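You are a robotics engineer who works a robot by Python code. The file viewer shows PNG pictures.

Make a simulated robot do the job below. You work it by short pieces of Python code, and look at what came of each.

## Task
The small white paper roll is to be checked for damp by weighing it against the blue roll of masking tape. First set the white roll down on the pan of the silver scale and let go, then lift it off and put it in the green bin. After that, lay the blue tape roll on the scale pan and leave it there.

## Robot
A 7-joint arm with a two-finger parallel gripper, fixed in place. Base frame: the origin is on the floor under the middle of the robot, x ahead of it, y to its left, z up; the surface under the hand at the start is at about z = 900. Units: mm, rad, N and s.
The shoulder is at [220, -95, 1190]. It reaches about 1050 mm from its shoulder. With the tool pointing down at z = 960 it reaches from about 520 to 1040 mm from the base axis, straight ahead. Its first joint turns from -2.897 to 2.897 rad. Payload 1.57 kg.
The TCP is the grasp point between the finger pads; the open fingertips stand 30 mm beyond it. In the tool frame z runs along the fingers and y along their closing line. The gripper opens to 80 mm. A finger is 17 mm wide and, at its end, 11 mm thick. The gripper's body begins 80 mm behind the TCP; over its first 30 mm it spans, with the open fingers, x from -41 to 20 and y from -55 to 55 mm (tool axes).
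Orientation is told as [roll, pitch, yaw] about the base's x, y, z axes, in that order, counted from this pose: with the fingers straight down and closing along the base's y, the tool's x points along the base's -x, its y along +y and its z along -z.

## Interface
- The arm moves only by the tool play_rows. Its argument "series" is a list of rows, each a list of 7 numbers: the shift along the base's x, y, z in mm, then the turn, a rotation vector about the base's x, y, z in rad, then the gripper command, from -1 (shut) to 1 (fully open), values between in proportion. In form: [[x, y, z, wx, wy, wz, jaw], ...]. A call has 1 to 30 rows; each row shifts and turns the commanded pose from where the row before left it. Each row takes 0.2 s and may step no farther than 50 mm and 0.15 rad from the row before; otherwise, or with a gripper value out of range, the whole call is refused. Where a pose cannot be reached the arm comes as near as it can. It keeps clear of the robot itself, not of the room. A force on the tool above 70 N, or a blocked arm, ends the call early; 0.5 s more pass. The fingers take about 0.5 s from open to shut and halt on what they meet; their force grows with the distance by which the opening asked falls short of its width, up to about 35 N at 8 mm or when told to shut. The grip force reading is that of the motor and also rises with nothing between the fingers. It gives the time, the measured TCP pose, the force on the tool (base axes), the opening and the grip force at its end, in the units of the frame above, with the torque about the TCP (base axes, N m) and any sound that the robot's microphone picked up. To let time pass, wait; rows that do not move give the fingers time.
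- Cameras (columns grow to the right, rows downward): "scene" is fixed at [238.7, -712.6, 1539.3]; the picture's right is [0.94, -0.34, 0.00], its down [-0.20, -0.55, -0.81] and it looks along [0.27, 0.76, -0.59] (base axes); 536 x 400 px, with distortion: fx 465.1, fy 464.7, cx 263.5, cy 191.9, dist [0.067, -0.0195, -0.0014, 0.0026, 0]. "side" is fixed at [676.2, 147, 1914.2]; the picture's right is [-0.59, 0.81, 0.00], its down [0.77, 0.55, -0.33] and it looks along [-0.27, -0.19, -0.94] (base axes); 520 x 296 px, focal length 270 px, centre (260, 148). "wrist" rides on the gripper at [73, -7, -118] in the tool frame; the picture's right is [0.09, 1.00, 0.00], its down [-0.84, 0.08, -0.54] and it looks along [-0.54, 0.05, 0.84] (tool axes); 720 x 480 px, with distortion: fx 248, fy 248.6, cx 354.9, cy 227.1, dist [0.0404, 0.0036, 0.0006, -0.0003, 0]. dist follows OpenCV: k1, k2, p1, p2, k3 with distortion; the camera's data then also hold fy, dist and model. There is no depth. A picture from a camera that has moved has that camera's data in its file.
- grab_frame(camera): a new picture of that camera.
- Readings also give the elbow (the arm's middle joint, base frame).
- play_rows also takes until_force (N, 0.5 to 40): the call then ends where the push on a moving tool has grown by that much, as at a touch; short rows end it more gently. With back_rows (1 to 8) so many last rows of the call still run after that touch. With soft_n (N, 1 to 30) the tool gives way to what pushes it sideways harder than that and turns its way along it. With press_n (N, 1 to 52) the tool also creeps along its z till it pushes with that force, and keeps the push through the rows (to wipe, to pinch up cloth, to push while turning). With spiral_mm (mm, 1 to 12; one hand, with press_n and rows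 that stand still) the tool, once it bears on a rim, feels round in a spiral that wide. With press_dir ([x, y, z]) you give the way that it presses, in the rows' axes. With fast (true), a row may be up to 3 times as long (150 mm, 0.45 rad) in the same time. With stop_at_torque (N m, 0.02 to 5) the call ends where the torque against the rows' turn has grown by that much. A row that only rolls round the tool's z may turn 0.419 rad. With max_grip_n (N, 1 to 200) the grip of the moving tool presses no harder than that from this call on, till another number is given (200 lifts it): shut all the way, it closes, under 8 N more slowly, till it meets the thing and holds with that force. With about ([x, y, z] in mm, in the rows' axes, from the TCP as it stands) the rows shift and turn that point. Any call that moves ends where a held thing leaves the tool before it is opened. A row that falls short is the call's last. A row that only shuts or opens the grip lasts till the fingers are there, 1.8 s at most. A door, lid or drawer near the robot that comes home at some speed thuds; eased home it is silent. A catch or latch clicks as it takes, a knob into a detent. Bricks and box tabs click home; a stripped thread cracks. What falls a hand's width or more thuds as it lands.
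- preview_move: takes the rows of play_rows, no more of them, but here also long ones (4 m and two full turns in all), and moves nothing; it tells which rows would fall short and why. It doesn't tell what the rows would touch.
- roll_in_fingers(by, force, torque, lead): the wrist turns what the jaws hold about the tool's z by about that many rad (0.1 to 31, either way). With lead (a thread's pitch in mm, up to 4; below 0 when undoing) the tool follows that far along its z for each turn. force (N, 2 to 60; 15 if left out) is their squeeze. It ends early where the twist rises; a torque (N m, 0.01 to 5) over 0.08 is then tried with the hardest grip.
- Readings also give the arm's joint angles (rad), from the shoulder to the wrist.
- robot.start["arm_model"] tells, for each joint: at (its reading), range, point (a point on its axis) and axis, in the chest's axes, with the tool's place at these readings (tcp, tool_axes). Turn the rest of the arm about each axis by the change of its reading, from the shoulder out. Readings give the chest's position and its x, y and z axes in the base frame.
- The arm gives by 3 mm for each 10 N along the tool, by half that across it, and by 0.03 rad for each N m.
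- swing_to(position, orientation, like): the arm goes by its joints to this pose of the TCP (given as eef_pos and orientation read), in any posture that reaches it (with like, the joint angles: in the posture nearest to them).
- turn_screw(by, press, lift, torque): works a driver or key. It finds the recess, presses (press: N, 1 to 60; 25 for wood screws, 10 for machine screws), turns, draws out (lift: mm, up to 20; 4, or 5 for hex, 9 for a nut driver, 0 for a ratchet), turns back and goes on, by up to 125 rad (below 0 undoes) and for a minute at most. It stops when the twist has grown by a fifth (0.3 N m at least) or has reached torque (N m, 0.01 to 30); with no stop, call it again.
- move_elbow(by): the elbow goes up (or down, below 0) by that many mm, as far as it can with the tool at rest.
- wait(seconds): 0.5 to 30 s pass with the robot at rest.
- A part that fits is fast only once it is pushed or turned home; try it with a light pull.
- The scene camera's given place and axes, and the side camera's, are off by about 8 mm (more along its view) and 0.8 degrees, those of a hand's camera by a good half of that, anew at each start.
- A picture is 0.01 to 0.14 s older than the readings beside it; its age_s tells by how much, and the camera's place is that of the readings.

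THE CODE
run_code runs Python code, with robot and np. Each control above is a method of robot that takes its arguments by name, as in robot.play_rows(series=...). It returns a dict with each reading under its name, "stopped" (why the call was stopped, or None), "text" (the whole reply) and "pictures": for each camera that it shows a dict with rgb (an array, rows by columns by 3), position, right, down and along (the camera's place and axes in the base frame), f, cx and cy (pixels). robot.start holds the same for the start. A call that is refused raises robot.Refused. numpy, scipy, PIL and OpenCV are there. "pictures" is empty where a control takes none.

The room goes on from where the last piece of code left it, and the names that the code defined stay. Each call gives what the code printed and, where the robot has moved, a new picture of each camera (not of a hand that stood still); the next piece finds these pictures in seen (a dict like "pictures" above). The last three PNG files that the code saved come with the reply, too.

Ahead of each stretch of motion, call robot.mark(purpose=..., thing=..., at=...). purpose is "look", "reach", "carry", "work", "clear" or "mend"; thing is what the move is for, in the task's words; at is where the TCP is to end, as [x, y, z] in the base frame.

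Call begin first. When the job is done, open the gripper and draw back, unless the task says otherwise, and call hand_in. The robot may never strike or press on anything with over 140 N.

Request:
begin()

```text
The code runs in /workdir/runs/start0.
t: 0.0
eef_pos: [545.1, -9.8, 1228.1]
orientation: [0.0, 0.0, -0.001]
force: [-0.3, 0.0, 0.9]
torque: [0.01, 0.0, -0.05]
width: 79.8
grip_force: 0.1
joint angles: [-0.222, -0.122, 0.033, 2.255, -0.319, 1.185, -0.072]
elbow: [208.3, -98.1, 1624.4]
chest position: [220.4, -0.5, 1189.5]
chest axes: [[1.0, -0.0002, -0.0007], [0.0002, 1.0, 0.0004], [0.0007, -0.0004, 1.0]]
at 0 s; pictures: scene, wrist, side
```

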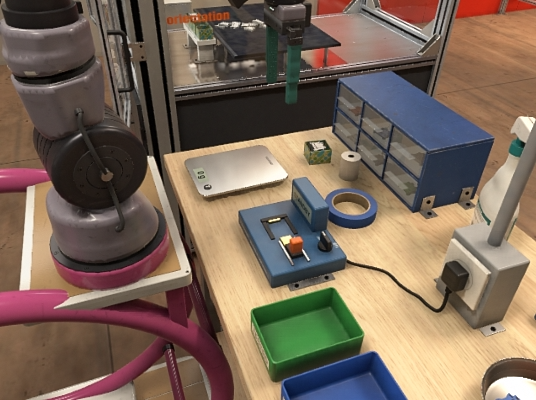

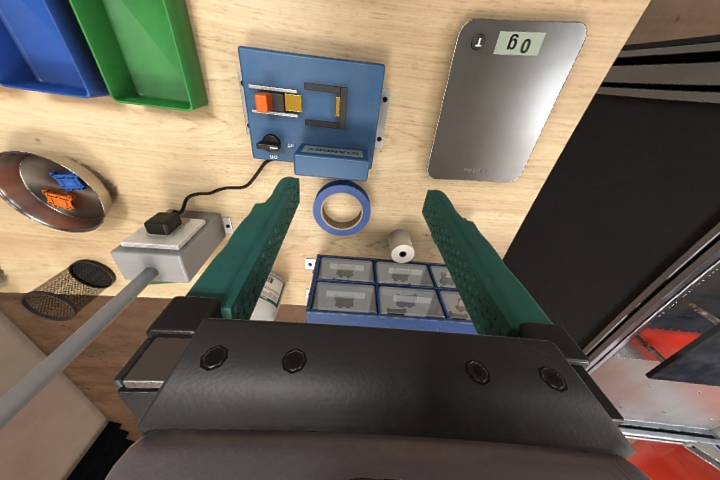

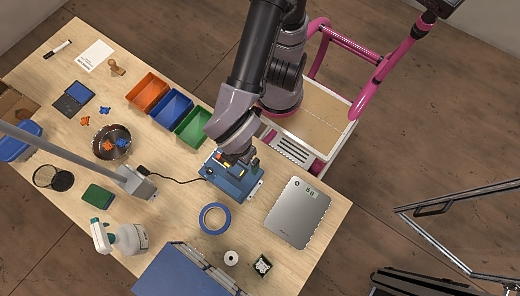

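```python
import cv2
from PIL import Image
S=robot.start
print({k:v for k,v in S.items() if k not in('pictures',)})
for c,p in S['pictures'].items():
    print(c,{k:(v if k!='rgb' else v.shape) for k,v in p.items()})
def crop(p,box,s,name):
    x0,y0,x1,y1=box
    im=cv2.resize(np.ascontiguousarray(p['rgb'][y0:y1,x0:x1]).astype(np.uint8),None,fx=s,fy=s,interpolation=cv2.INTER_CUBIC)
    Image.fromarray(im).save(name)
P=S['pictures']
crop(P['scene'],(160,110,420,290),4,'a.png')
crop(P['wrist'],(280,130,480,300),5,'b.png')
crop(P['side'],(160,90,350,296),5,'c.png')
```

```text
{'stopped': None, 'text': 't: 0.0\neef_pos: [545.1, -9.8, 1228.1]\norientation: [0.0, 0.0, -0.001]\nforce: [-0.3, 0.0, 0.9]\ntorque: [0.01, 0.0, -0.05]\nwidth: 79.8\ngrip_force: 0.1\njoint angles: [-0.222, -0.122, 0.033, 2.255, -0.319, 1.185, -0.072]\nelbow: [208.3, -98.1, 1624.4]\nchest position: [220.4, -0.5, 1189.5]\nchest axes: [[1.0, -0.0002, -0.0007], [0.0002, 1.0, 0.0004], [0.0007, -0.0004, 1.0]]', 't': 0.0, 'eef_pos': [545.1, -9.8, 1228.1], 'orientation': [0.0, 0.0, -0.001], 'force': [-0.3, 0.0, 0.9], 'torque': [0.01, 0.0, -0.05], 'width': 79.8, 'grip_force': 0.1, 'joint angles': [-0.222, -0.122, 0.033, 2.255, -0.319, 1.185, -0.072], 'elbow': [208.3, -98.1, 1624.4], 'chest position': [220.4, -0.5, 1189.5], 'chest axes': [[1.0, -0.0002, -0.0007], [0.0002, 1.0, 0.0004], [0.0007, -0.0004, 1.0]], 'arm_model': {'at': [-0.22235, -0.12235, 0.03334, 2.25497, -0.31974, 1.18438, -0.07173], 'range': [[-2.86234, 2.86234], [-1.46608, 2.05949], [-2.56563, 2.56563], [0.03491, 2.56563], [-2.86234, 2.86234], [-2.86234, 2.86234], [-3.00197, 3.00197]], 'point': [[-0.8, -94.5, -149.3], [-0.9, -94.5, 0.7], [-16.5, -97.9, 130.1], [-14.0, -95.8, 437.0], [107.9, -64.1, 405.7], [322.8, -8.7, 266.1], [322.8, -8.7, 196.1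]], 'axis': [[0.0007, -0.0004, -1.0], [-0.2205, 0.9754, -0.0006], [-0.1198, -0.0265, 0.9924], [-0.2526, 0.9676, -0.0047], [0.8197, 0.2114, -0.5323], [0.0624, 0.8635, -0.5006], [0.0007, -0.0005, -1.0]], 'slides': [False, False, False, False, False, False, False], 'tcp': [322.9, -8.8, 41.1], 'tool_axes': [[-1.0, 0.0001, -0.0007], [0.0001, 1.0, -0.0005], [0.0007, -0.0005, -1.0]]}}
scene {'position': array([ 238.7, -712.6, 1539.3]), 'right': array([ 0.9413, -0.3375,  0.    ]), 'down': array([-0.1984, -0.5532, -0.8091]), 'along': array([ 0.2731,  0.7616, -0.5877]), 'f': 465.1, 'cx': 263.5, 'cy': 191.9, 'fy': 464.7, 'dist': array([ 0.067 , -0.0195, -0.0014,  0.0026,  0.    ]), 'model': 'radial', 'age_s': 0.035, 'rgb': (400, 536, 3)}
wrist {'position': array([ 472. ,  -16.4, 1347.2]), 'right': array([-0.0932,  0.9957,  0.0015]), 'down': array([0.837 , 0.0775, 0.5418]), 'along': array([ 0.5393,  0.0518, -0.8405]), 'f': 248.0, 'cx': 354.9, 'cy': 227.1, 'fy': 248.6, 'dist': array([ 0.0404,  0.0036,  0.0006, -0.0003,  0.    ]), 'model': 'radial', 'age_s': 0.038, 'rgb': (480, 720, 3)}
side {'position': array([ 676.2,  147. , 1914.2]), 'right': array([-0.5858,  0.8105,  0.    ]), 'down': array([ 0.7656,  0.5533, -0.3282]), 'along': array([-0.266 , -0.1922, -0.9446]), 'f': 270.4, 'cx': 260.0, 'cy': 148.0, 'age_s': 0.036, 'rgb': (296, 520, 3)}
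at 0 s; pictures: a.png, b.png, c.png
```

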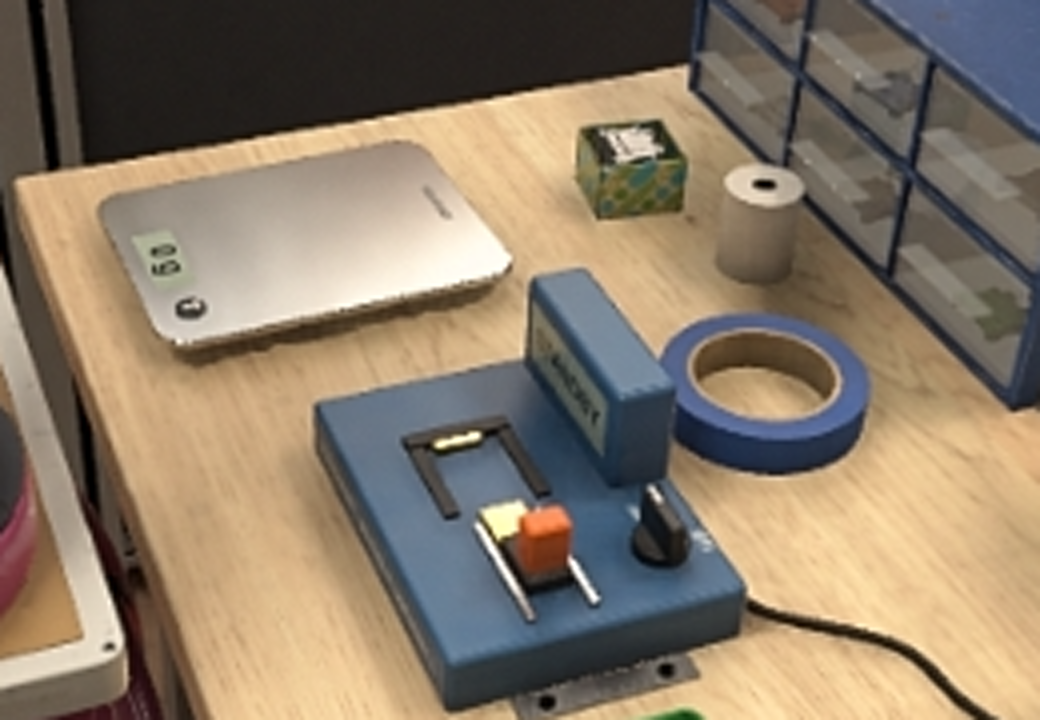

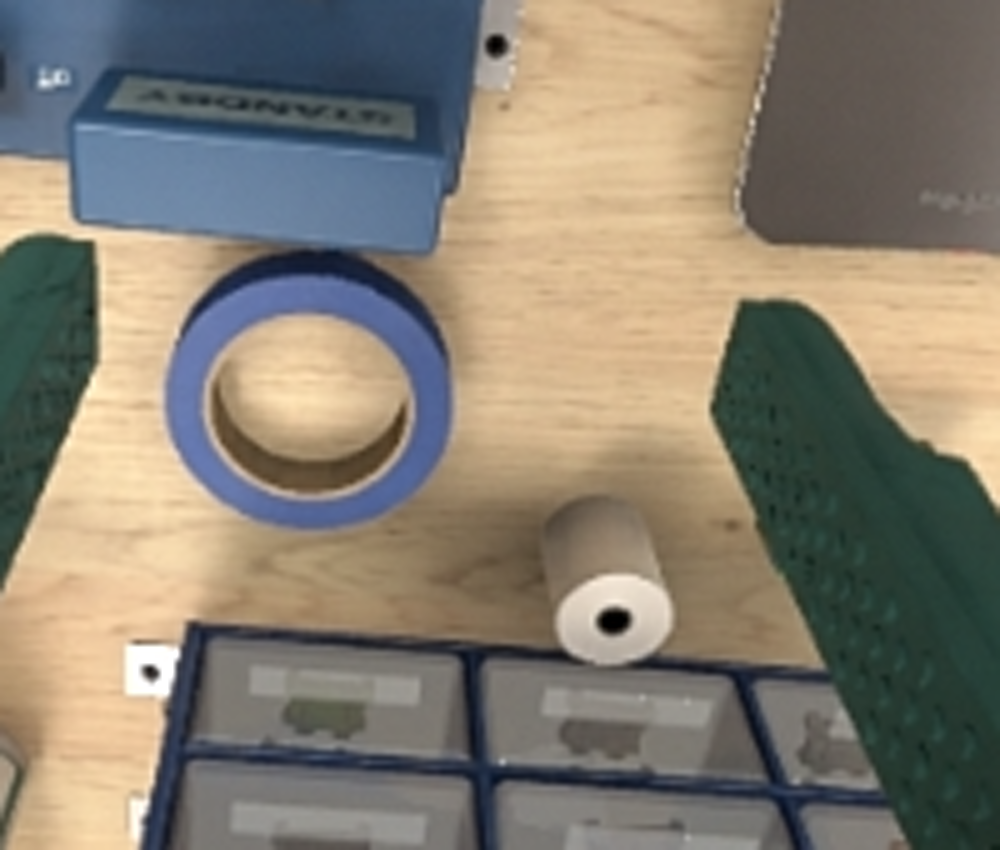

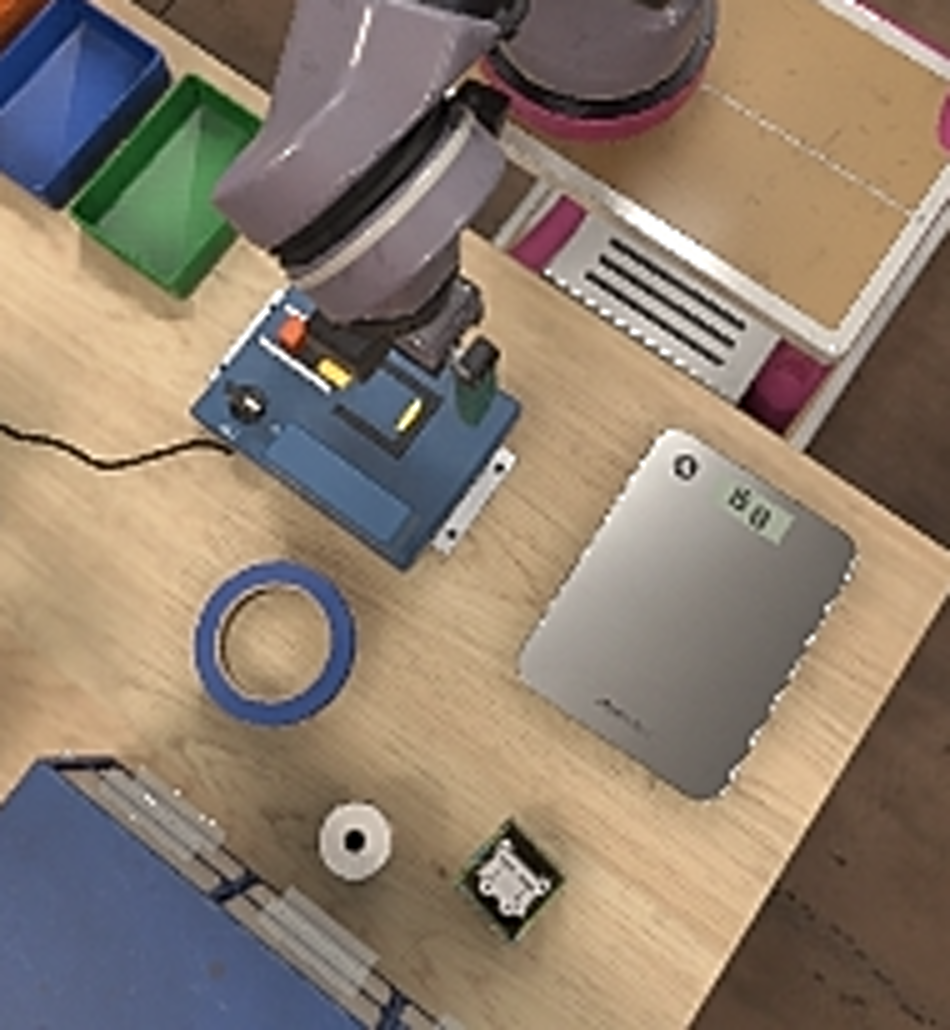

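```python
def Kd(p):
    K=np.array([[p['f'],0,p['cx']],[0,p.get('fy',p['f']),p['cy']],[0,0,1.]])
    return K,np.array(p.get('dist',np.zeros(5)),float)
def ray(p,uv):
    K,d=Kd(p)
    n=cv2.undistortPoints(np.array([[uv]],float),K,d)[0,0]
    v=n[0]*np.array(p['right'])+n[1]*np.array(p['down'])+np.array(p['along'])
    return np.array(p['position'],float),v/np.linalg.norm(v)
def onz(p,uv,z):
    o,v=ray(p,uv); return o+v*(z-o[2])/v[2]
def proj(p,X):
    K,d=Kd(p); X=np.atleast_2d(np.array(X,float))-np.array(p['position'])
    R=np.array([p['right'],p['down'],p['along']])
    return cv2.projectPoints((X@R.T).reshape(-1,1,3),np.zeros(3),np.zeros(3),K,d)[0].reshape(-1,2)
def tri(*obs):
    A=np.zeros((3,3));b=np.zeros(3);rs=[ray(p,uv) for p,uv in obs]
    for o,v in rs:
        M=np.eye(3)-np.outer(v,v);A+=M;b+=M@o
    X=np.linalg.solve(A,b)
    return X.round(1),[round(float(np.linalg.norm(np.cross(X-o,v))),1) for o,v in rs]
sc,wr,sd=P['scene'],P['wrist'],P['side']
fa=lambda x,y:(sc,(160+(x+.5)/4-.5,110+(y+.5)/4-.5))
fb=lambda x,y:(wr,(280+(x+.5)/5-.5,130+(y+.5)/5-.5))
fc=lambda x,y:(sd,(160+(x+.5)/5-.5,90+(y+.5)/5-.5))
print('roll top',tri(fa(764,185),fb(613,620),fc(355,841)),tri(fa(764,185),fb(613,620)))
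print('tape top',tri(fa(765,374),fb(309,402),fc(275,644)),tri(fa(765,374),fb(309,402)))
print('T button',tri(fa(191,307),(wr,(479,42)),fc(685,467)))
print('display',tri(fa(164,260),(wr,(519.5,43)),fc(750,510)))
print('logo',tri(fa(437,202),(wr,(474,170)),fc(622,716)))
print('tester display top corners',tri(fa(583,268),fb(435,252)),tri(fa(673,382),fb(75,218)),tri(fa(533,277),fb(443,155)),tri(fa(618,397),fb(72,122)))
print('tester screw', tri(fb(496,45),fc(451,534)))
print('cab bottom corner',tri(fa(1014,407),fb(192,624)))
print('cab top corner',tri((sc,(427,153)),(wr,(307,311)),fc(40,765)))
print('box',tri(fa(630,140),fc(512,882)))
for z in (895,900,905):
    print(z,'roll front bottom',onz(*fa(755,282),z),onz(*fb(598,496),z))
crop(P['scene'],(230,270,420,400),5,'a.png')
crop(P['wrist'],(40,0,280,160),4,'b.png')
crop(P['scene'],(310,50,536,240),4,'c.png')
```

```text
roll top (array([764.1, 103.4, 963.2]), [13.8, 6.1, 9.6]) (array([757.8, 104.2, 965.7]), [9.4, 9.4])
tape top (array([699.6, -22.7, 927.8]), [11.9, 5.1, 9.6]) (array([696.1, -19. , 927.3]), [7.7, 7.7])
T button (array([424.7, 143.3, 925.2]), [14.4, 10.4, 8.6])
display (array([422.2, 199. , 922.4]), [14.5, 9.8, 8.3])
logo (array([596.3, 202.2, 926.9]), [14.8, 8.4, 8.1])
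tester display top corners (array([602.5,  16.4, 995.4]), [9.4, 9.4]) (array([601.8, -89.4, 997.2]), [8.9, 8.9]) (array([573.6,  15.4, 996.1]), [9.0, 9.0]) (array([574. , -89.3, 995. ]), [9.5, 9.5])
tester screw (array([569. ,  28.8, 929.5]), [4.0, 4.0])
cab bottom corner (array([825.5, -64.8, 906. ]), [8.2, 8.2])
cab top corner (array([ 831. ,  -67.9, 1057.1]), [15.0, 6.5, 11.3])
box (array([722.8, 201.4, 943. ]), [11.6, 11.6])
895 roll front bottom [748.91135409  98.51847751 895.        ] [757.61576041 107.92110934 895.        ]
900 roll front bottom [744.95193026  92.22390605 900.        ] [754.45769141 106.54648407 900.        ]
905 roll front bottom [740.99250644  85.9293346  905.        ] [751.29962241 105.1718588  905.        ]
at 0 s; pictures: a.png, b.png, c.png
```

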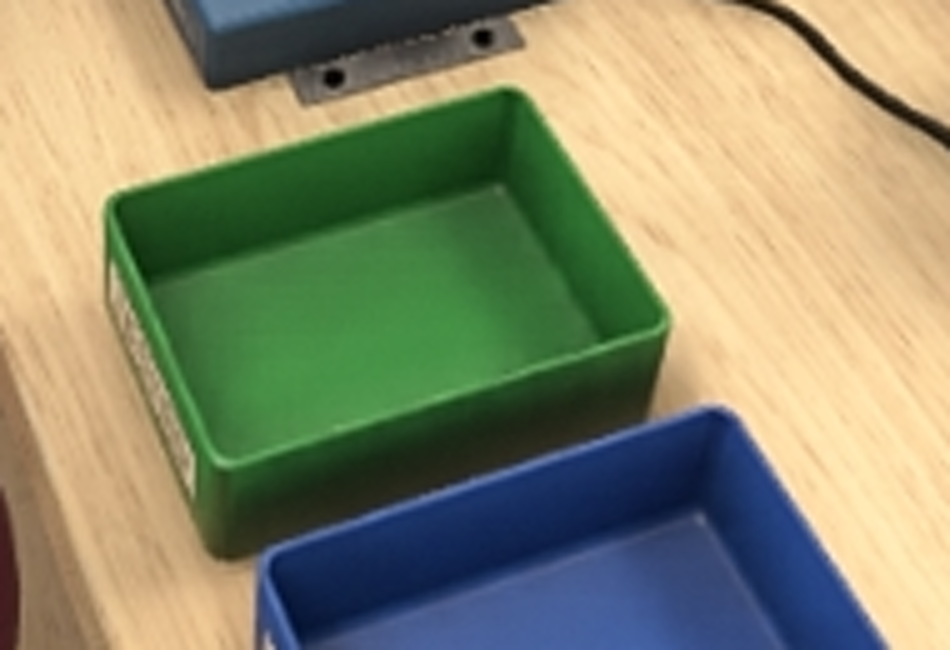

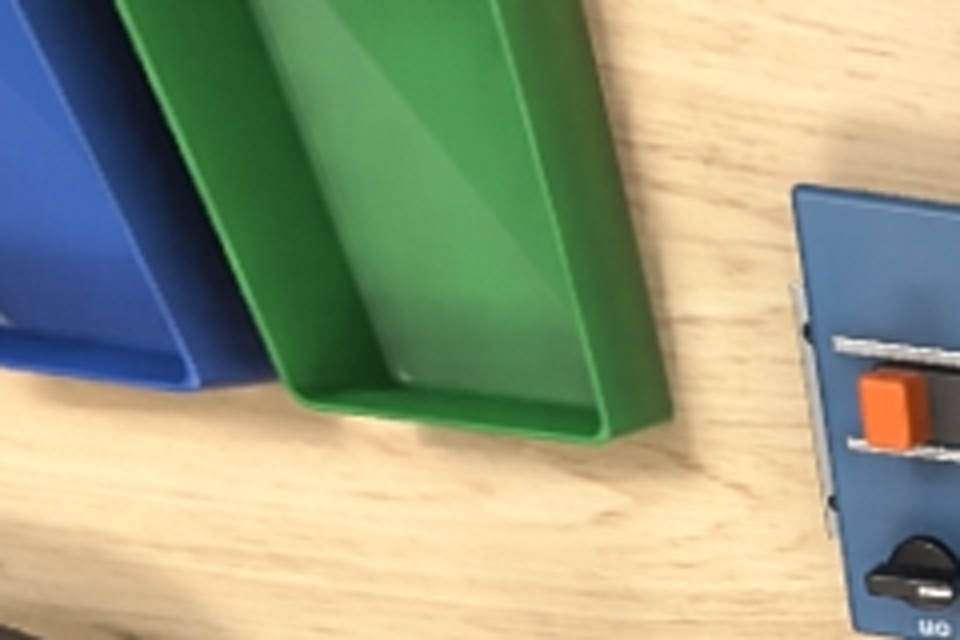

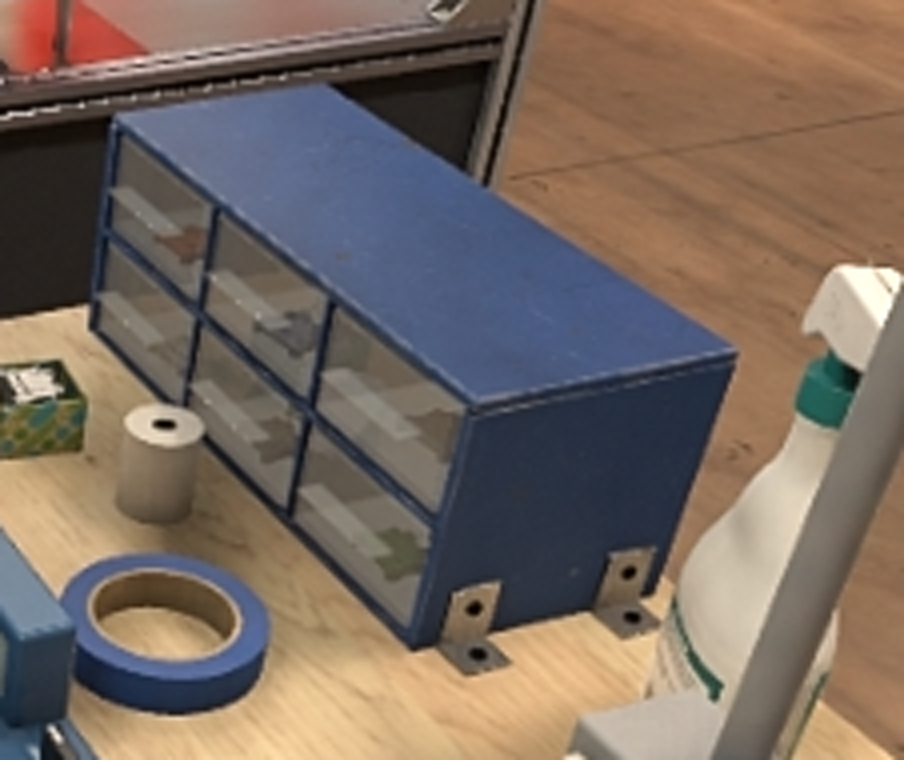

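```python
from scipy.optimize import least_squares
from scipy.spatial.transform import Rotation as Rot
ga=lambda x,y:(sc,(230+(x+.5)/5-.5,270+(y+.5)/5-.5))
gb=lambda x,y:(wr,(40+(x+.5)/4-.5,(y+.5)/4-.5))
gc=lambda x,y:(sc,(310+(x+.5)/4-.5,50+(y+.5)/4-.5))
pts={
'roll':[fa(764,185),fb(613,620),fc(355,841)],
'tape':[fa(765,374),fb(309,402),fc(275,644)],
'T':[fa(191,307),(wr,(479,42)),fc(685,467)],
'disp':[fa(164,260),(wr,(519.5,43)),fc(750,510)],
'logo':[fa(437,202),(wr,(474,170)),fc(622,716)],
't1':[fa(583,268),fb(435,252)],'t2':[fa(673,382),fb(75,218)],'t3':[fa(533,277),fb(443,155)],'t4':[fa(618,397),fb(72,122)],
'screw':[fb(496,45),fc(451,534)],
'cabb':[gc(414,647),fb(192,624)],
'cabt':[gc(474,404),(wr,(307,311)),fc(40,765)],
'cabscrew':[gc(477,655),fb(150,671)],
'bin1':[ga(513,88),gb(604,440),fc(181,297)],
'bin2':[ga(667,322),gb(300,402),fc(72,213)],
'bin3':[ga(218,466),fc(190,76)],
'blue1':[ga(720,408),gb(195,388),fc(54,205)],
'tb1':[fa(316,403),(wr,(385,64.5)),fc(520,407)],
'tb2':[fa(446,668),gb(795,186)],
'orange':[fa(546,520),gb(886,411),fc(289,331)],
}
names=list(pts)
def adj(p,d):
    q=dict(p);R=Rot.from_rotvec(d[3:]).as_matrix()
    q['position']=np.array(p['position'])+d[:3]
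    for k in('right','down','along'):q[k]=R@np.array(p[k])
    return q
cams=[sc,wr,sd];sig=[(6,.011),(3,.006),(6,.011)]
idx=lambda p:[i for i,c in enumerate(cams) if c is p][0]
def res(x):
    cs=[adj(c,x[6*i:6*i+6]) for i,c in enumerate(cams)];X=x[18:].reshape(-1,3);r=[]
    for i in range(3): r+=list(x[6*i:6*i+3]/sig[i][0])+list(x[6*i+3:6*i+6]/sig[i][1])
    for n,Xi in zip(names,X):
        for p,uv in pts[n]: r+=list((proj(cs[idx(p)],Xi)[0]-uv)/.6)
        if n in('screw','cabscrew'): r.append((Xi[2]-903)/3)
        if n=='cabb': r.append((Xi[2]-900)/3)
    return np.array(r)
x0=np.r_[np.zeros(18),np.concatenate([tri(*pts[n])[0] for n in names])]
o=least_squares(res,x0,x_scale='jac',loss='soft_l1')
print(o.cost,o.x[:18].reshape(3,6).round(3))
for n,X in zip(names,o.x[18:].reshape(-1,3)):print(n,X.round(1))
D=o.x[:18].reshape(3,6).copy()
SC,WR,SD=[adj(c,D[i]) for i,c in enumerate(cams)]
print('bin4',onz(SC,ga(108,200)[1],950))
print('roll dia',np.linalg.norm(onz(WR,fb(556,620)[1],958)-onz(WR,fb(672,618)[1],958)),np.linalg.norm(onz(SC,fa(723,185)[1],958)-onz(SC,fa(804,185)[1],958)))
print('tape',[onz(WR,fb(*u)[1],924).round(1) for u in[(165,400),(204,400),(212,400),(408,400),(416,400),(453,400)]])
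print('scale',[onz(SD,fc(*u)[1],918).round(1) for u in[(668,420),(865,543),(718,810),(510,672)]])
print('cab top far',onz(SC,gc(113,117)[1],1052))
```

```text
21.50379516186177 [[ 9.348e+00  9.110e-01 -9.800e-02 -3.000e-03 -7.000e-03 -7.000e-03]
 [-1.277e+00 -1.731e+00 -3.740e-01  3.000e-03  1.000e-03 -1.000e-03]
 [-3.500e-01  9.655e+00  1.689e+00  1.000e-03 -3.000e-03 -7.000e-03]]
roll [774.5 107.4 956.4]
tape [707.5 -20.6 922.7]
T [431.8 149.2 920.7]
disp [429.2 205.  918.2]
logo [605.2 208.2 920.3]
t1 [611.8  14.5 992.7]
t2 [610.1 -92.6 995.5]
t3 [581.9  13.1 994.6]
t4 [582.  -92.5 993.9]
screw [570.5  34.5 903.7]
cabb [839.3 -67.1 900. ]
cabt [ 839.4  -67.2 1055.7]
cabscrew [866.1 -86.  902.3]
bin1 [ 547.6 -244.6  948. ]
bin2 [ 548.2 -343.5  946.9]
bin3 [ 401.2 -346.   950.4]
blue1 [ 547.9 -374.6  946.7]
tb1 [466.8  25.  933.5]
tb2 [ 466.3 -172.   929.9]
orange [ 524.9 -138.2  971.3]
bin4 [ 402.66364655 -245.36778439  950.        ]
roll dia 46.18991889119026 47.86315199386813
tape [array([708.6, -76.1, 924. ]), array([707.3, -61.1, 924. ]), array([707., -58., 924.]), array([700.2,  17.6, 924. ]), array([699.9,  20.7, 924. ]), array([698.6,  35. , 924. ])]
scale [array([407. , 118.3, 918. ]), array([400.7, 286.6, 918. ]), array([617.8, 297.1, 918. ]), array([626.1, 127.2, 918. ])]
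cab top far [ 844.14878695  329.87064816 1052.        ]
at 0 s; pictures: none, as the robot has not moved
```

```python
st=dict(S)
def rows_to(wps,jaw,yaw=None,step=40,start=None,yaw0=None,nmin=3):
    """eased path through waypoints, corners rounded"""
    p0=np.array(st['eef_pos'] if start is None else start,float)
    W=[p0]+[np.array(w,float) for w in wps]
    C=[W[0]]
    for i in range(1,len(W)-1):
        a,b,c=W[i-1],W[i],W[i+1]
        r=min(45,np.linalg.norm(b-a)/2,np.linalg.norm(c-b)/2)
        s=b+(a-b)/np.linalg.norm(a-b)*r;e=b+(c-b)/np.linalg.norm(c-b)*r
        C+=[(1-t)**2*s+2*t*(1-t)*b+t*t*e for t in np.linspace(0,1,12)]
    C.append(W[-1]);C=np.array(C)
    L=np.r_[0,np.cumsum(np.linalg.norm(np.diff(C,axis=0),axis=1))]
    dy=0 if yaw is None else yaw-(st['orientation'][2] if yaw0 is None else yaw0)
    n=int(max(nmin,np.ceil(1.5*L[-1]/step),np.ceil(abs(dy)/.14*2.4)));n=min(n,30)
    t=np.linspace(0,1,n+1);s=3*t**2-2*t**3
    X=np.stack([np.interp(s*L[-1],L,C[:,k]) for k in range(3)],1)
    u=np.clip((t-.17)/.66,0,1);Y=dy*(3*u**2-2*u**3)
    return [[*map(float,X[i+1]-X[i]),0.,0.,float(Y[i+1]-Y[i]),float(jaw)] for i in range(n)]
def play(rows,**k):
    global st
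    st=robot.play_rows(series=rows,**k);print(st['text']);return st
J=lambda w:w/40-1
W=np.array([[545.1,-9.8,1228.1,0],[774,107,1030,0],[774,107,945,0],[750,107,1030,0],[535,207,1000,0],[535,207,963,0],[535,207,1080,0],[485,-295,1080,-1.57],[485,-295,948,-1.57],[485,-295,1080,-1.57],[707,26,1040,0],[707,26,935,0],[707,26,1050,0],[535,254,953,0]])
d=np.diff(W,axis=0)
print(robot.preview_move(series=[[*map(float,r[:3]),0,0,float(r[3]),1] for r in d])['text'])
print(robot.preview_move(series=[[*map(float,r[:3]),0,0,0,1] for r in d])['text'])
```

```text
would fall short: row 7 (row 7: joint 4 at its end (1 is at the shoulder); short by 241.0 mm and 0.75 rad; another posture of the arm reaches the last pose)
would fall short: row 7 (row 7: joint 4 at its end (1 is at the shoulder); short by 241.0 mm and 0.0 rad; another posture of the arm reaches the last pose)
at 0 s; pictures: scene, wrist, side
```

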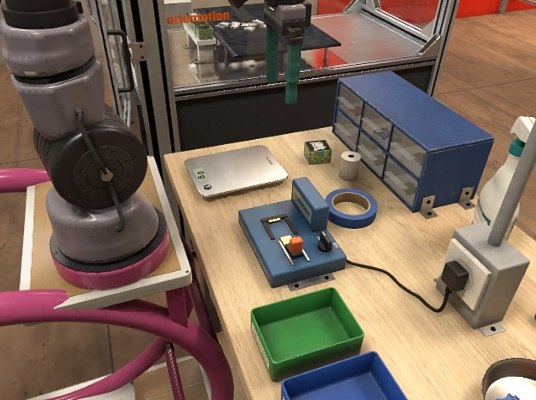

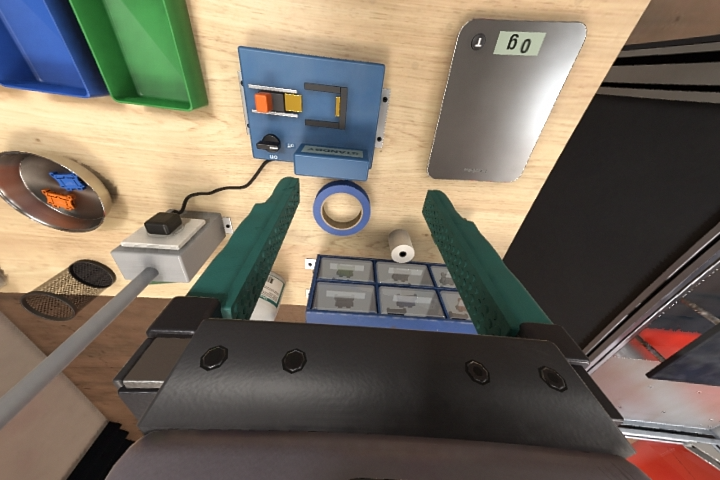

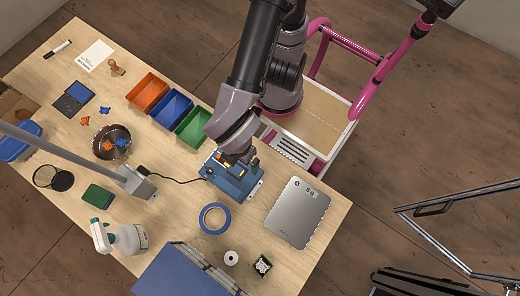

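```python
def pv(W):
    W=np.array([[*st['eef_pos'],st['orientation'][2]]]+W,float);d=np.diff(W,axis=0)
    return robot.preview_move(series=[[*map(float,r[:3]),0,0,float(r[3]),1] for r in d])['text']
for bx in(480,500):
  for yw in(0,-1.57):
    print(bx,yw,pv([[774,107,1030,0],[774,107,945,0],[750,107,1030,0],[535,207,1000,0],[535,207,963,0],[540,207,1070,0],[585,80,1075,yw*.25],[585,-80,1075,yw*.6],[550,-210,1070,yw*.9],[bx,-295,1040,yw],[bx,-295,948,yw],[bx,-295,1040,yw],[570,-200,1070,yw*.7],[707,26,1040,0],[707,26,935,0],[707,26,1050,0],[535,254,953,0]]))
print('post base',tri((SC,(495,243)),(WR,(150,273)),(SD,(124,181))))
print('socket corner',tri((SC,(455,230)),(WR,(210,250))))
for z in (1100,1300,1500): print(z,onz(SD,(0,124),z),onz(SC,(533,135),z))
```

```text
480 0 every row is in reach
480 -1.57 every row is in reach
500 0 every row is in reach
500 -1.57 every row is in reach
post base (array([ 783.4, -317.7, 1039.5]), [0.2, 0.6, 0.5])
socket corner (array([ 770.1, -243.9, 1003.2]), [8.3, 8.3])
1100 [ 875.8716393  -753.40515613 1100.        ] [1001.96621468 -144.74896227 1100.        ]
1300 [ 826.83999697 -530.32069094 1300.        ] [ 658.65334344 -402.91725155 1300.        ]
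1500 [ 777.80835463 -307.23622575 1500.        ] [ 315.3404722  -661.08554083 1500.        ]
at 0 s; pictures: scene, wrist, side
```

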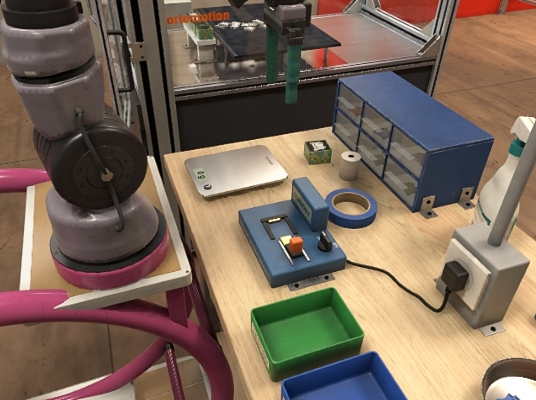

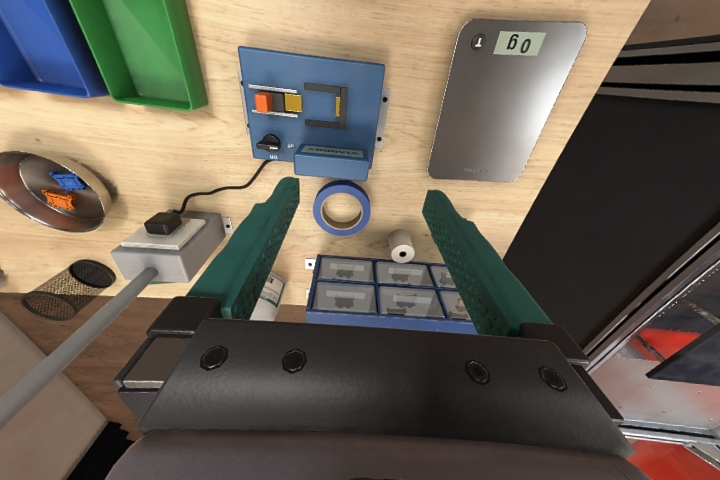

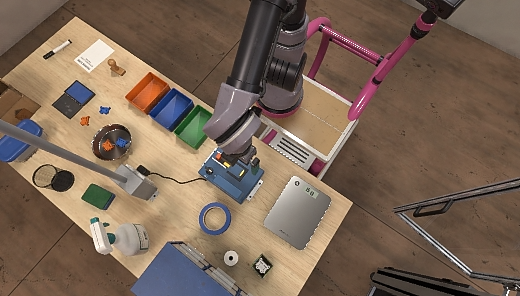

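```python
robot.mark(purpose="reach",thing="small white paper roll",at=[774,107,945])
play(rows_to([[765,103,1075],[773,107,1015]],1));
```

```text
t: 3.9
eef_pos: [770.2, 108.9, 1015.2]
orientation: [0.0, 0.002, -0.001]
force: [0.7, -0.2, -0.3]
torque: [-0.02, 0.02, -0.01]
width: 79.8
grip_force: 0.0
joint angles: [-0.314, 0.67, 0.058, 1.751, -0.272, 0.84, 0.18]
elbow: [507.2, -0.9, 1502.2]
joints allow a turn about the tool's z of: [4.712, -3.665]
chest position: [220.7, -0.0, 1189.4]
chest axes: [[1.0, 0.0, -0.001], [0.0, 1.0, 0.0001], [0.001, -0.0001, 1.0]]
at 4 s; pictures: scene, wrist, side
```

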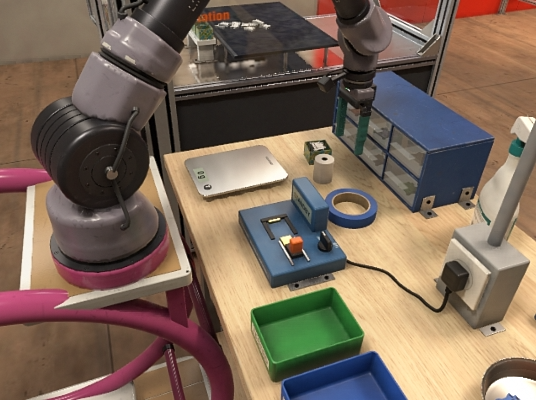

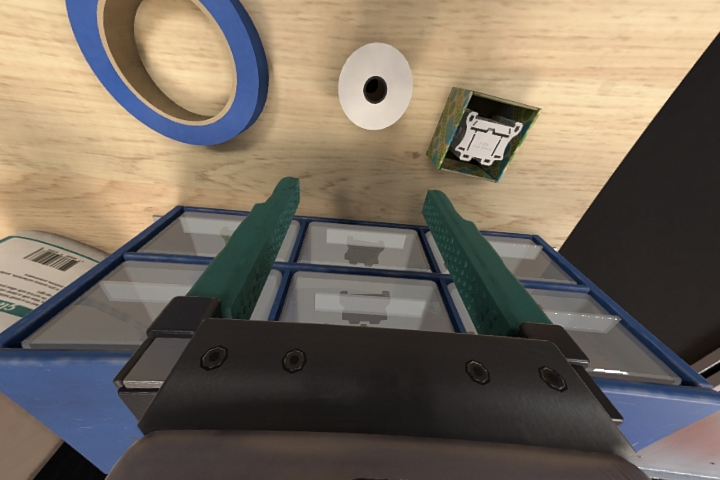

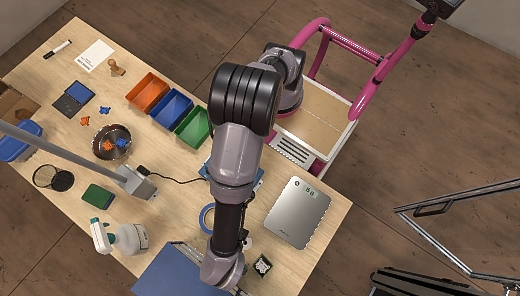

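```python
P1=dict(seen)
def hole(p,uv,r=22,th=70):
    x,y=map(int,uv);g=p['rgb'][y-r:y+r,x-r:x+r].astype(float).mean(2);m=g<th
    ys,xs=np.nonzero(m);return (x-r+xs.mean(),y-r+ys.mean())
w1=adj(P1['wrist'],D[1])
h=hole(w1,(375,89),th=110);print(h)
g=robot.grab_frame(camera='wrist');w1b=g['pictures']['wrist'];print(hole(w1b,(375,89),th=110),g.get('t'))
hs=hole(P1['scene'],(325,159),r=4,th=130);print(hs)
print(tri((w1,h),(SC,hs)),onz(w1,h,957))
def circ(p,uvs,z):
    X=np.array([onz(p,u,z)[:2] for u in uvs]);A=np.c_[2*X,np.ones(len(X))]
    s=np.linalg.lstsq(A,(X**2).sum(1),rcond=None)[0];r=np.sqrt(s[2]+s[0]**2+s[1]**2)
    return s[:2].round(1),round(2*r,1),np.std(np.linalg.norm(X-s[:2],axis=1)).round(2)
print(circ(w1,[(338.5,90),(412.5,82),(377,42.5),(373,130)],957))
print('box',[onz(w1,u,940).round() for u in[(453,87),(470,90),(541,108),(498,182),(439,168)]])
print('cab',onz(w1,(180,206),900),onz(w1,(537,235),900),onz(w1,(0,350),1052))
crop(P1['wrist'],(40,0,580,220),2,'a.png');crop(P1['scene'],(280,50,430,240),5,'b.png')
```

```text
(np.float64(374.84241245136184), np.float64(89.32101167315176))
(np.float64(374.8271119842829), np.float64(89.286836935167)) None
(np.float64(324.2), np.float64(158.53333333333333))
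(array([707.7, 114.2, 958.7]), [0.1, 0.1]) [707.83270142 114.29126822 957.        ]
(array([708.3, 114.7]), np.float64(45.8), np.float64(0.12))
box [array([703., 168., 940.]), array([704., 180., 940.]), array([711., 232., 940.]), array([766., 225., 940.]), array([758., 174., 940.])]
cab [836.21986576 -68.32947185 900.        ] [837.86523193 318.83364051 900.        ] [ 837.12262579  -64.52517957 1052.        ]
at 4 s; pictures: a.png, b.png
```

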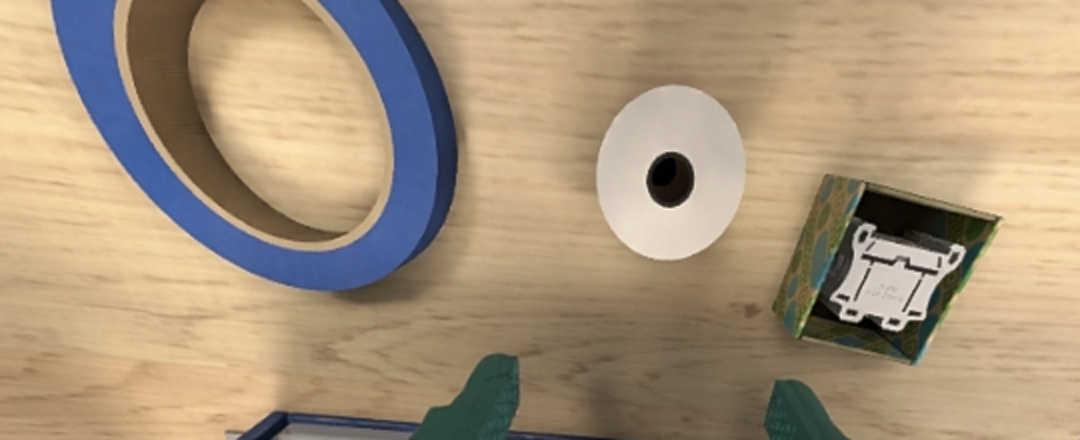

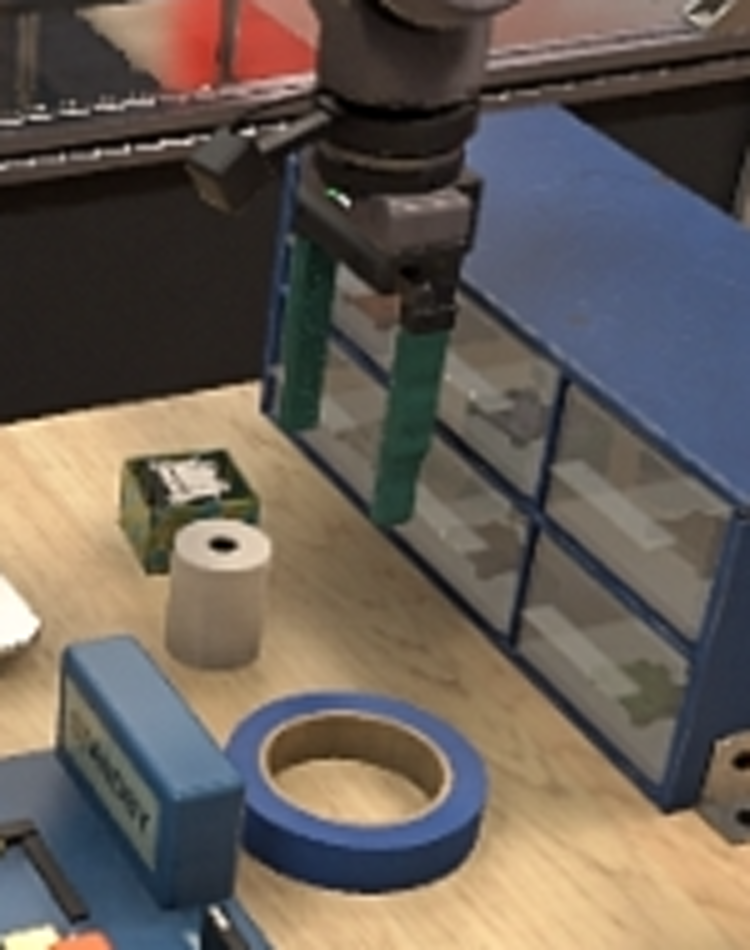

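```python
robot.mark(purpose="reach",thing="small white paper roll",at=[708,114.5,947])
play(rows_to([[708,114.5,1003],[708,114.5,947]],J(68),step=25));
```

```text
t: 5.7
eef_pos: [710.5, 111.1, 948.7]
orientation: [0.0, 0.002, 0.0]
force: [2.0, -0.5, -0.3]
torque: [0.02, -0.02, 0.05]
width: 67.6
grip_force: 0.0
joint angles: [-0.363, 0.705, 0.049, 1.941, -0.211, 0.578, 0.309]
elbow: [510.5, 17.5, 1495.1]
joints allow a turn about the tool's z of: [4.712, -4.014]
chest position: [220.7, -0.0, 1189.4]
chest axes: [[1.0, 0.0, -0.001], [0.0, 1.0, 0.0001], [0.001, -0.0001, 1.0]]
at 6 s; pictures: scene, wrist, side
```

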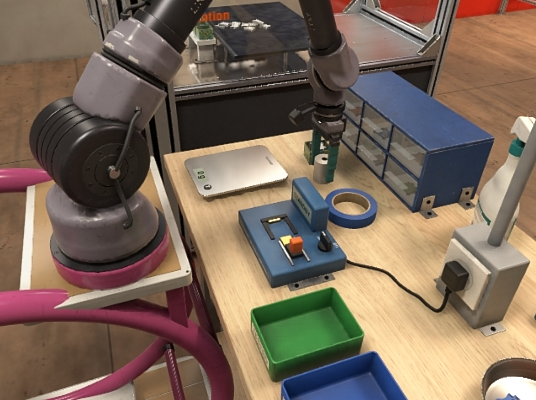

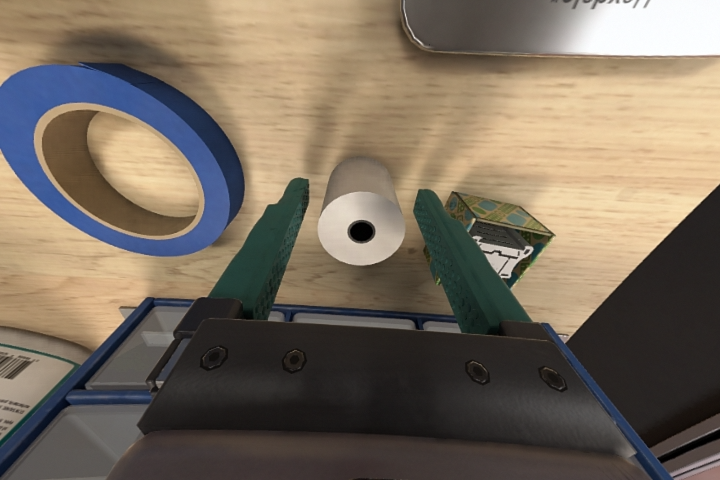

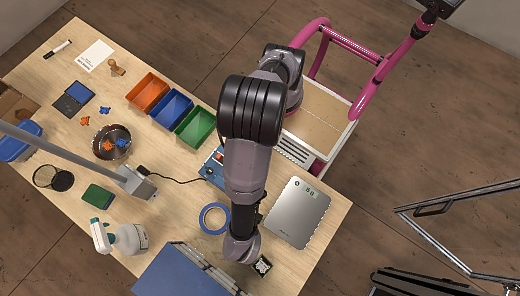

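```python
P2=dict(seen);w2=adj(P2['wrist'],D[1])
h2=hole(w2,(361,231),th=110,r=18)
print(h2,onz(w2,h2,957),onz(P2['wrist'],h2,957),tri((w1,h),(w2,h2)))
print('tips',onz(w2,(309,181),918.7),onz(w2,(417,191),918.7),onz(P2['wrist'],(309,181),918.7),onz(P2['wrist'],(417,191),918.7))
im=np.ascontiguousarray(P2['wrist']['rgb']).copy()
im=cv2.resize(im,None,fx=3,fy=3,interpolation=cv2.INTER_CUBIC)
a=np.linspace(0,2*np.pi,50)
def dr(X,col=(255,0,0),p=None):
    for u in proj(w2 if p is None else p,X): cv2.circle(im,(int((u[0]+.5)*3),int((u[1]+.5)*3)),2,col,-1)
for r,z in((55,924),(38,924),(38,900)):dr(np.c_[707+r*np.cos(a),-21+r*np.sin(a),a*0+z])
T=np.array(st['eef_pos'])
dr([T+[sx*8.5,sy*33.8,dz] for sx in(-1,1) for sy in(-1,1) for dz in(-30,0,30)],(255,255,0))
Image.fromarray(im[120:960,:1500]).save('a.png')
```

```text
(np.float64(361.120315581854), np.float64(231.14201183431953)) [706.58230994 113.96156009 957.        ] [708.27384265 115.42323177 957.        ] (array([708. , 114.3, 954.9]), [0.1, 0.1])
tips [697.18955689  81.06298496 918.7       ] [697.80564036 150.07201682 918.7       ] [698.89773467  82.26537381 918.7       ] [699.36091728 151.45119165 918.7       ]
at 6 s; pictures: a.png
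```

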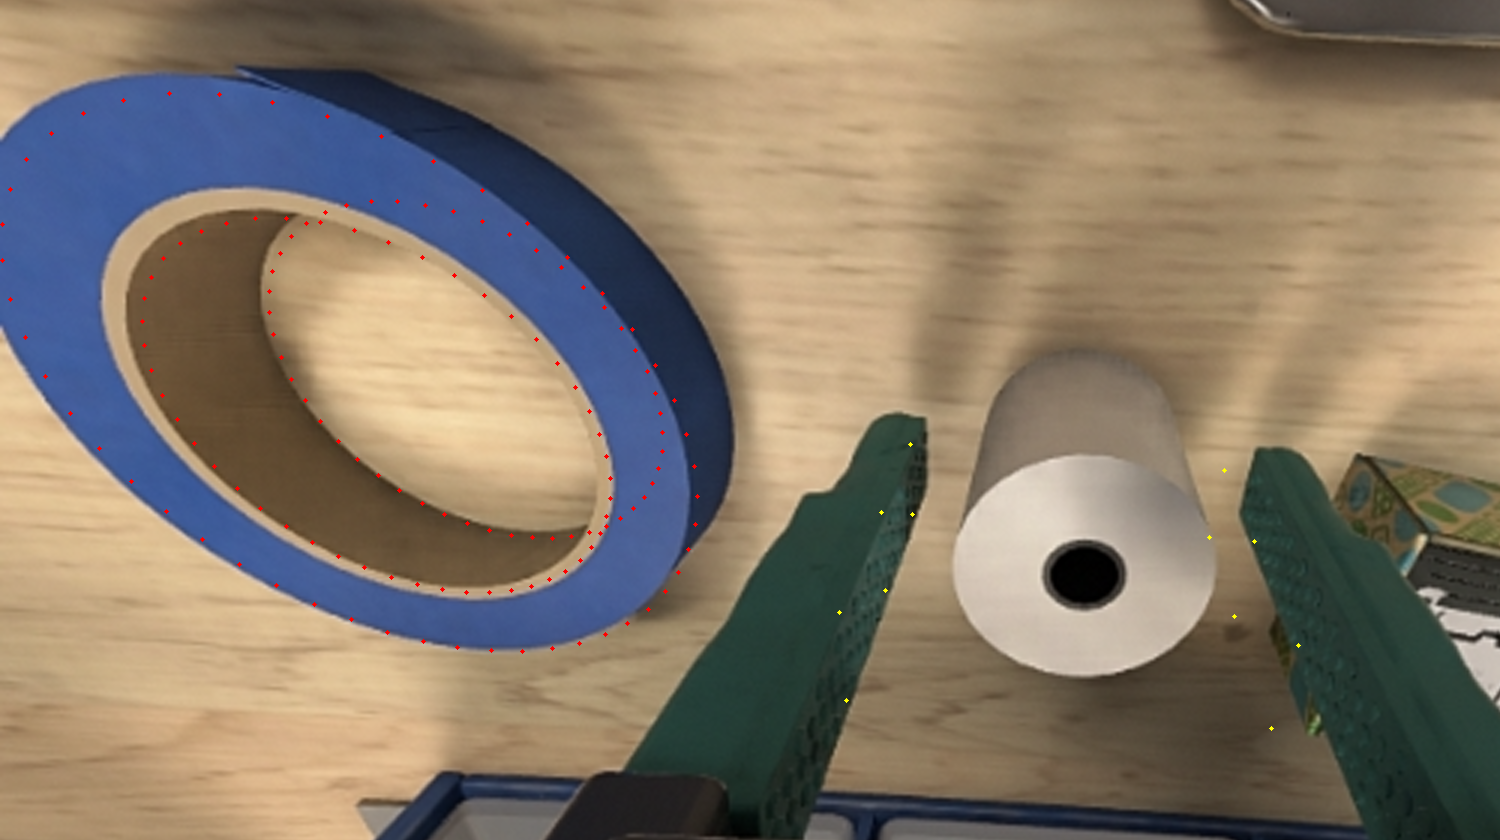

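```python
cmd=np.array([710.8,112.6,946.8]);cyaw=0.
def go(wps,jaw,yaw=None,step=40,nmin=3,**k):
    global cmd,cyaw
    r=rows_to(wps,jaw,yaw,step,start=cmd,yaw0=cyaw,nmin=nmin);play(r,**k)
    cmd=np.array(wps[-1],float) if not st['stopped'] else np.array(st['eef_pos'])
    if yaw is not None:cyaw=yaw
play([[0,0,0,0,0,0,-1]],max_grip_n=15);
```

```text
t: 7.4
eef_pos: [709.7, 113.3, 948.0]
orientation: [-0.002, 0.002, -0.002]
force: [0.5, 0.0, 0.2]
mean force: [-0.07, 0.02, -0.02]
torque: [0.02, -0.02, -0.01]
width: 44.9
grip_force: 12.9
joint angles: [-0.365, 0.709, 0.047, 1.939, -0.211, 0.578, 0.311]
elbow: [511.6, 17.6, 1494.7]
joints allow a turn about the tool's z of: [4.712, -4.014]
chest position: [220.7, -0.0, 1189.4]
chest axes: [[1.0, 0.0, -0.001], [0.0, 1.0, 0.0001], [0.001, -0.0001, 1.0]]
at 7 s; pictures: scene, wrist, side
```

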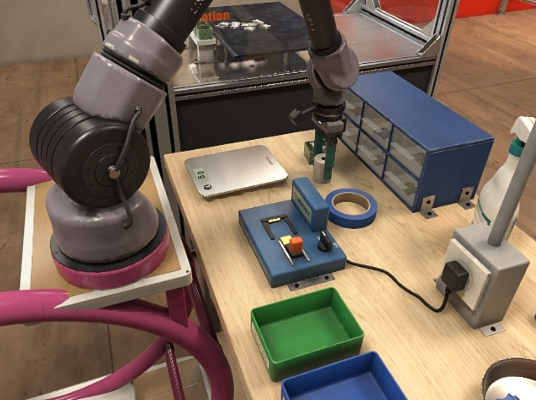

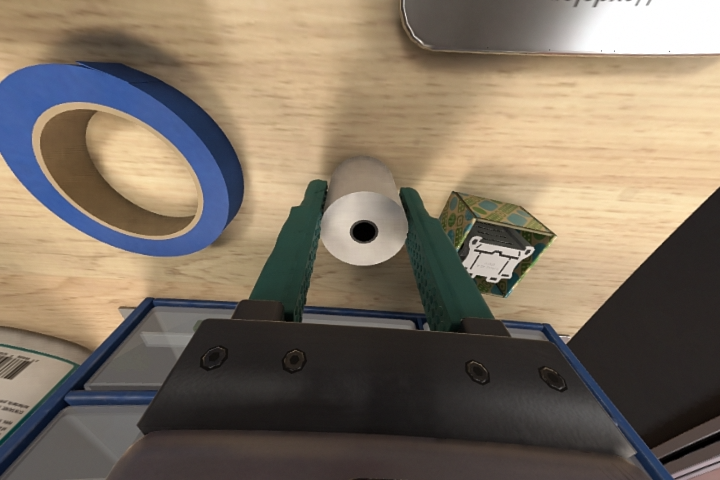

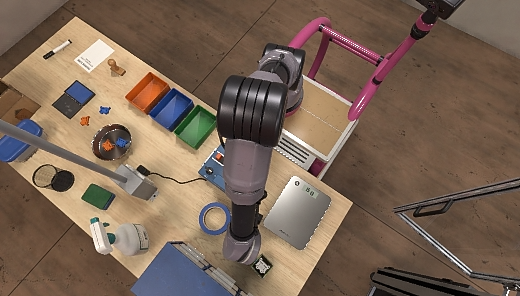

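```python
robot.mark(purpose="carry",thing="small white paper roll",at=[530,205,966])
go([[708,113,1020],[530,205,1020],[530,205,978]],-1,step=35)
play([[0,0,-2,0,0,0,-1]]*11,until_force=2.5);
```

```text
t: 10.4
eef_pos: [530.2, 205.0, 980.6]
orientation: [-0.002, 0.002, -0.002]
force: [-0.3, -0.4, -0.7]
torque: [-0.03, 0.0, 0.02]
width: 44.9
grip_force: 13.4
joint angles: [-0.733, 0.515, 0.045, 2.241, -0.171, 0.452, 0.714]
elbow: [404.2, 75.2, 1548.4]
joints allow a turn about the tool's z of: [4.712, -4.538]
chest position: [222.4, 0.5, 1190.2]
chest axes: [[1.0, 0.0, -0.0009], [0.0, 1.0, -0.0002], [0.0009, 0.0002, 1.0]]
t: 12.8
eef_pos: [528.8, 207.4, 966.3]
orientation: [-0.002, 0.002, -0.002]
force: [-0.3, 0.4, -0.2]
torque: [0.03, -0.02, 0.03]
width: 44.9
grip_force: 13.5
joint angles: [-0.74, 0.548, 0.04, 2.244, -0.162, 0.408, 0.728]
elbow: [411.6, 82.0, 1543.1]
joints allow a turn about the tool's z of: [4.712, -4.538]
chest position: [222.3, 0.5, 1190.2]
chest axes: [[1.0, 0.0, -0.0009], [0.0, 1.0, -0.0001], [0.0009, 0.0001, 1.0]]
stopped in row 9: the force on the tool changed by as much as was asked; the commanded pose now lies on the row's line, as far along as the tool got
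at 13 s; pictures: scene, wrist, side
```

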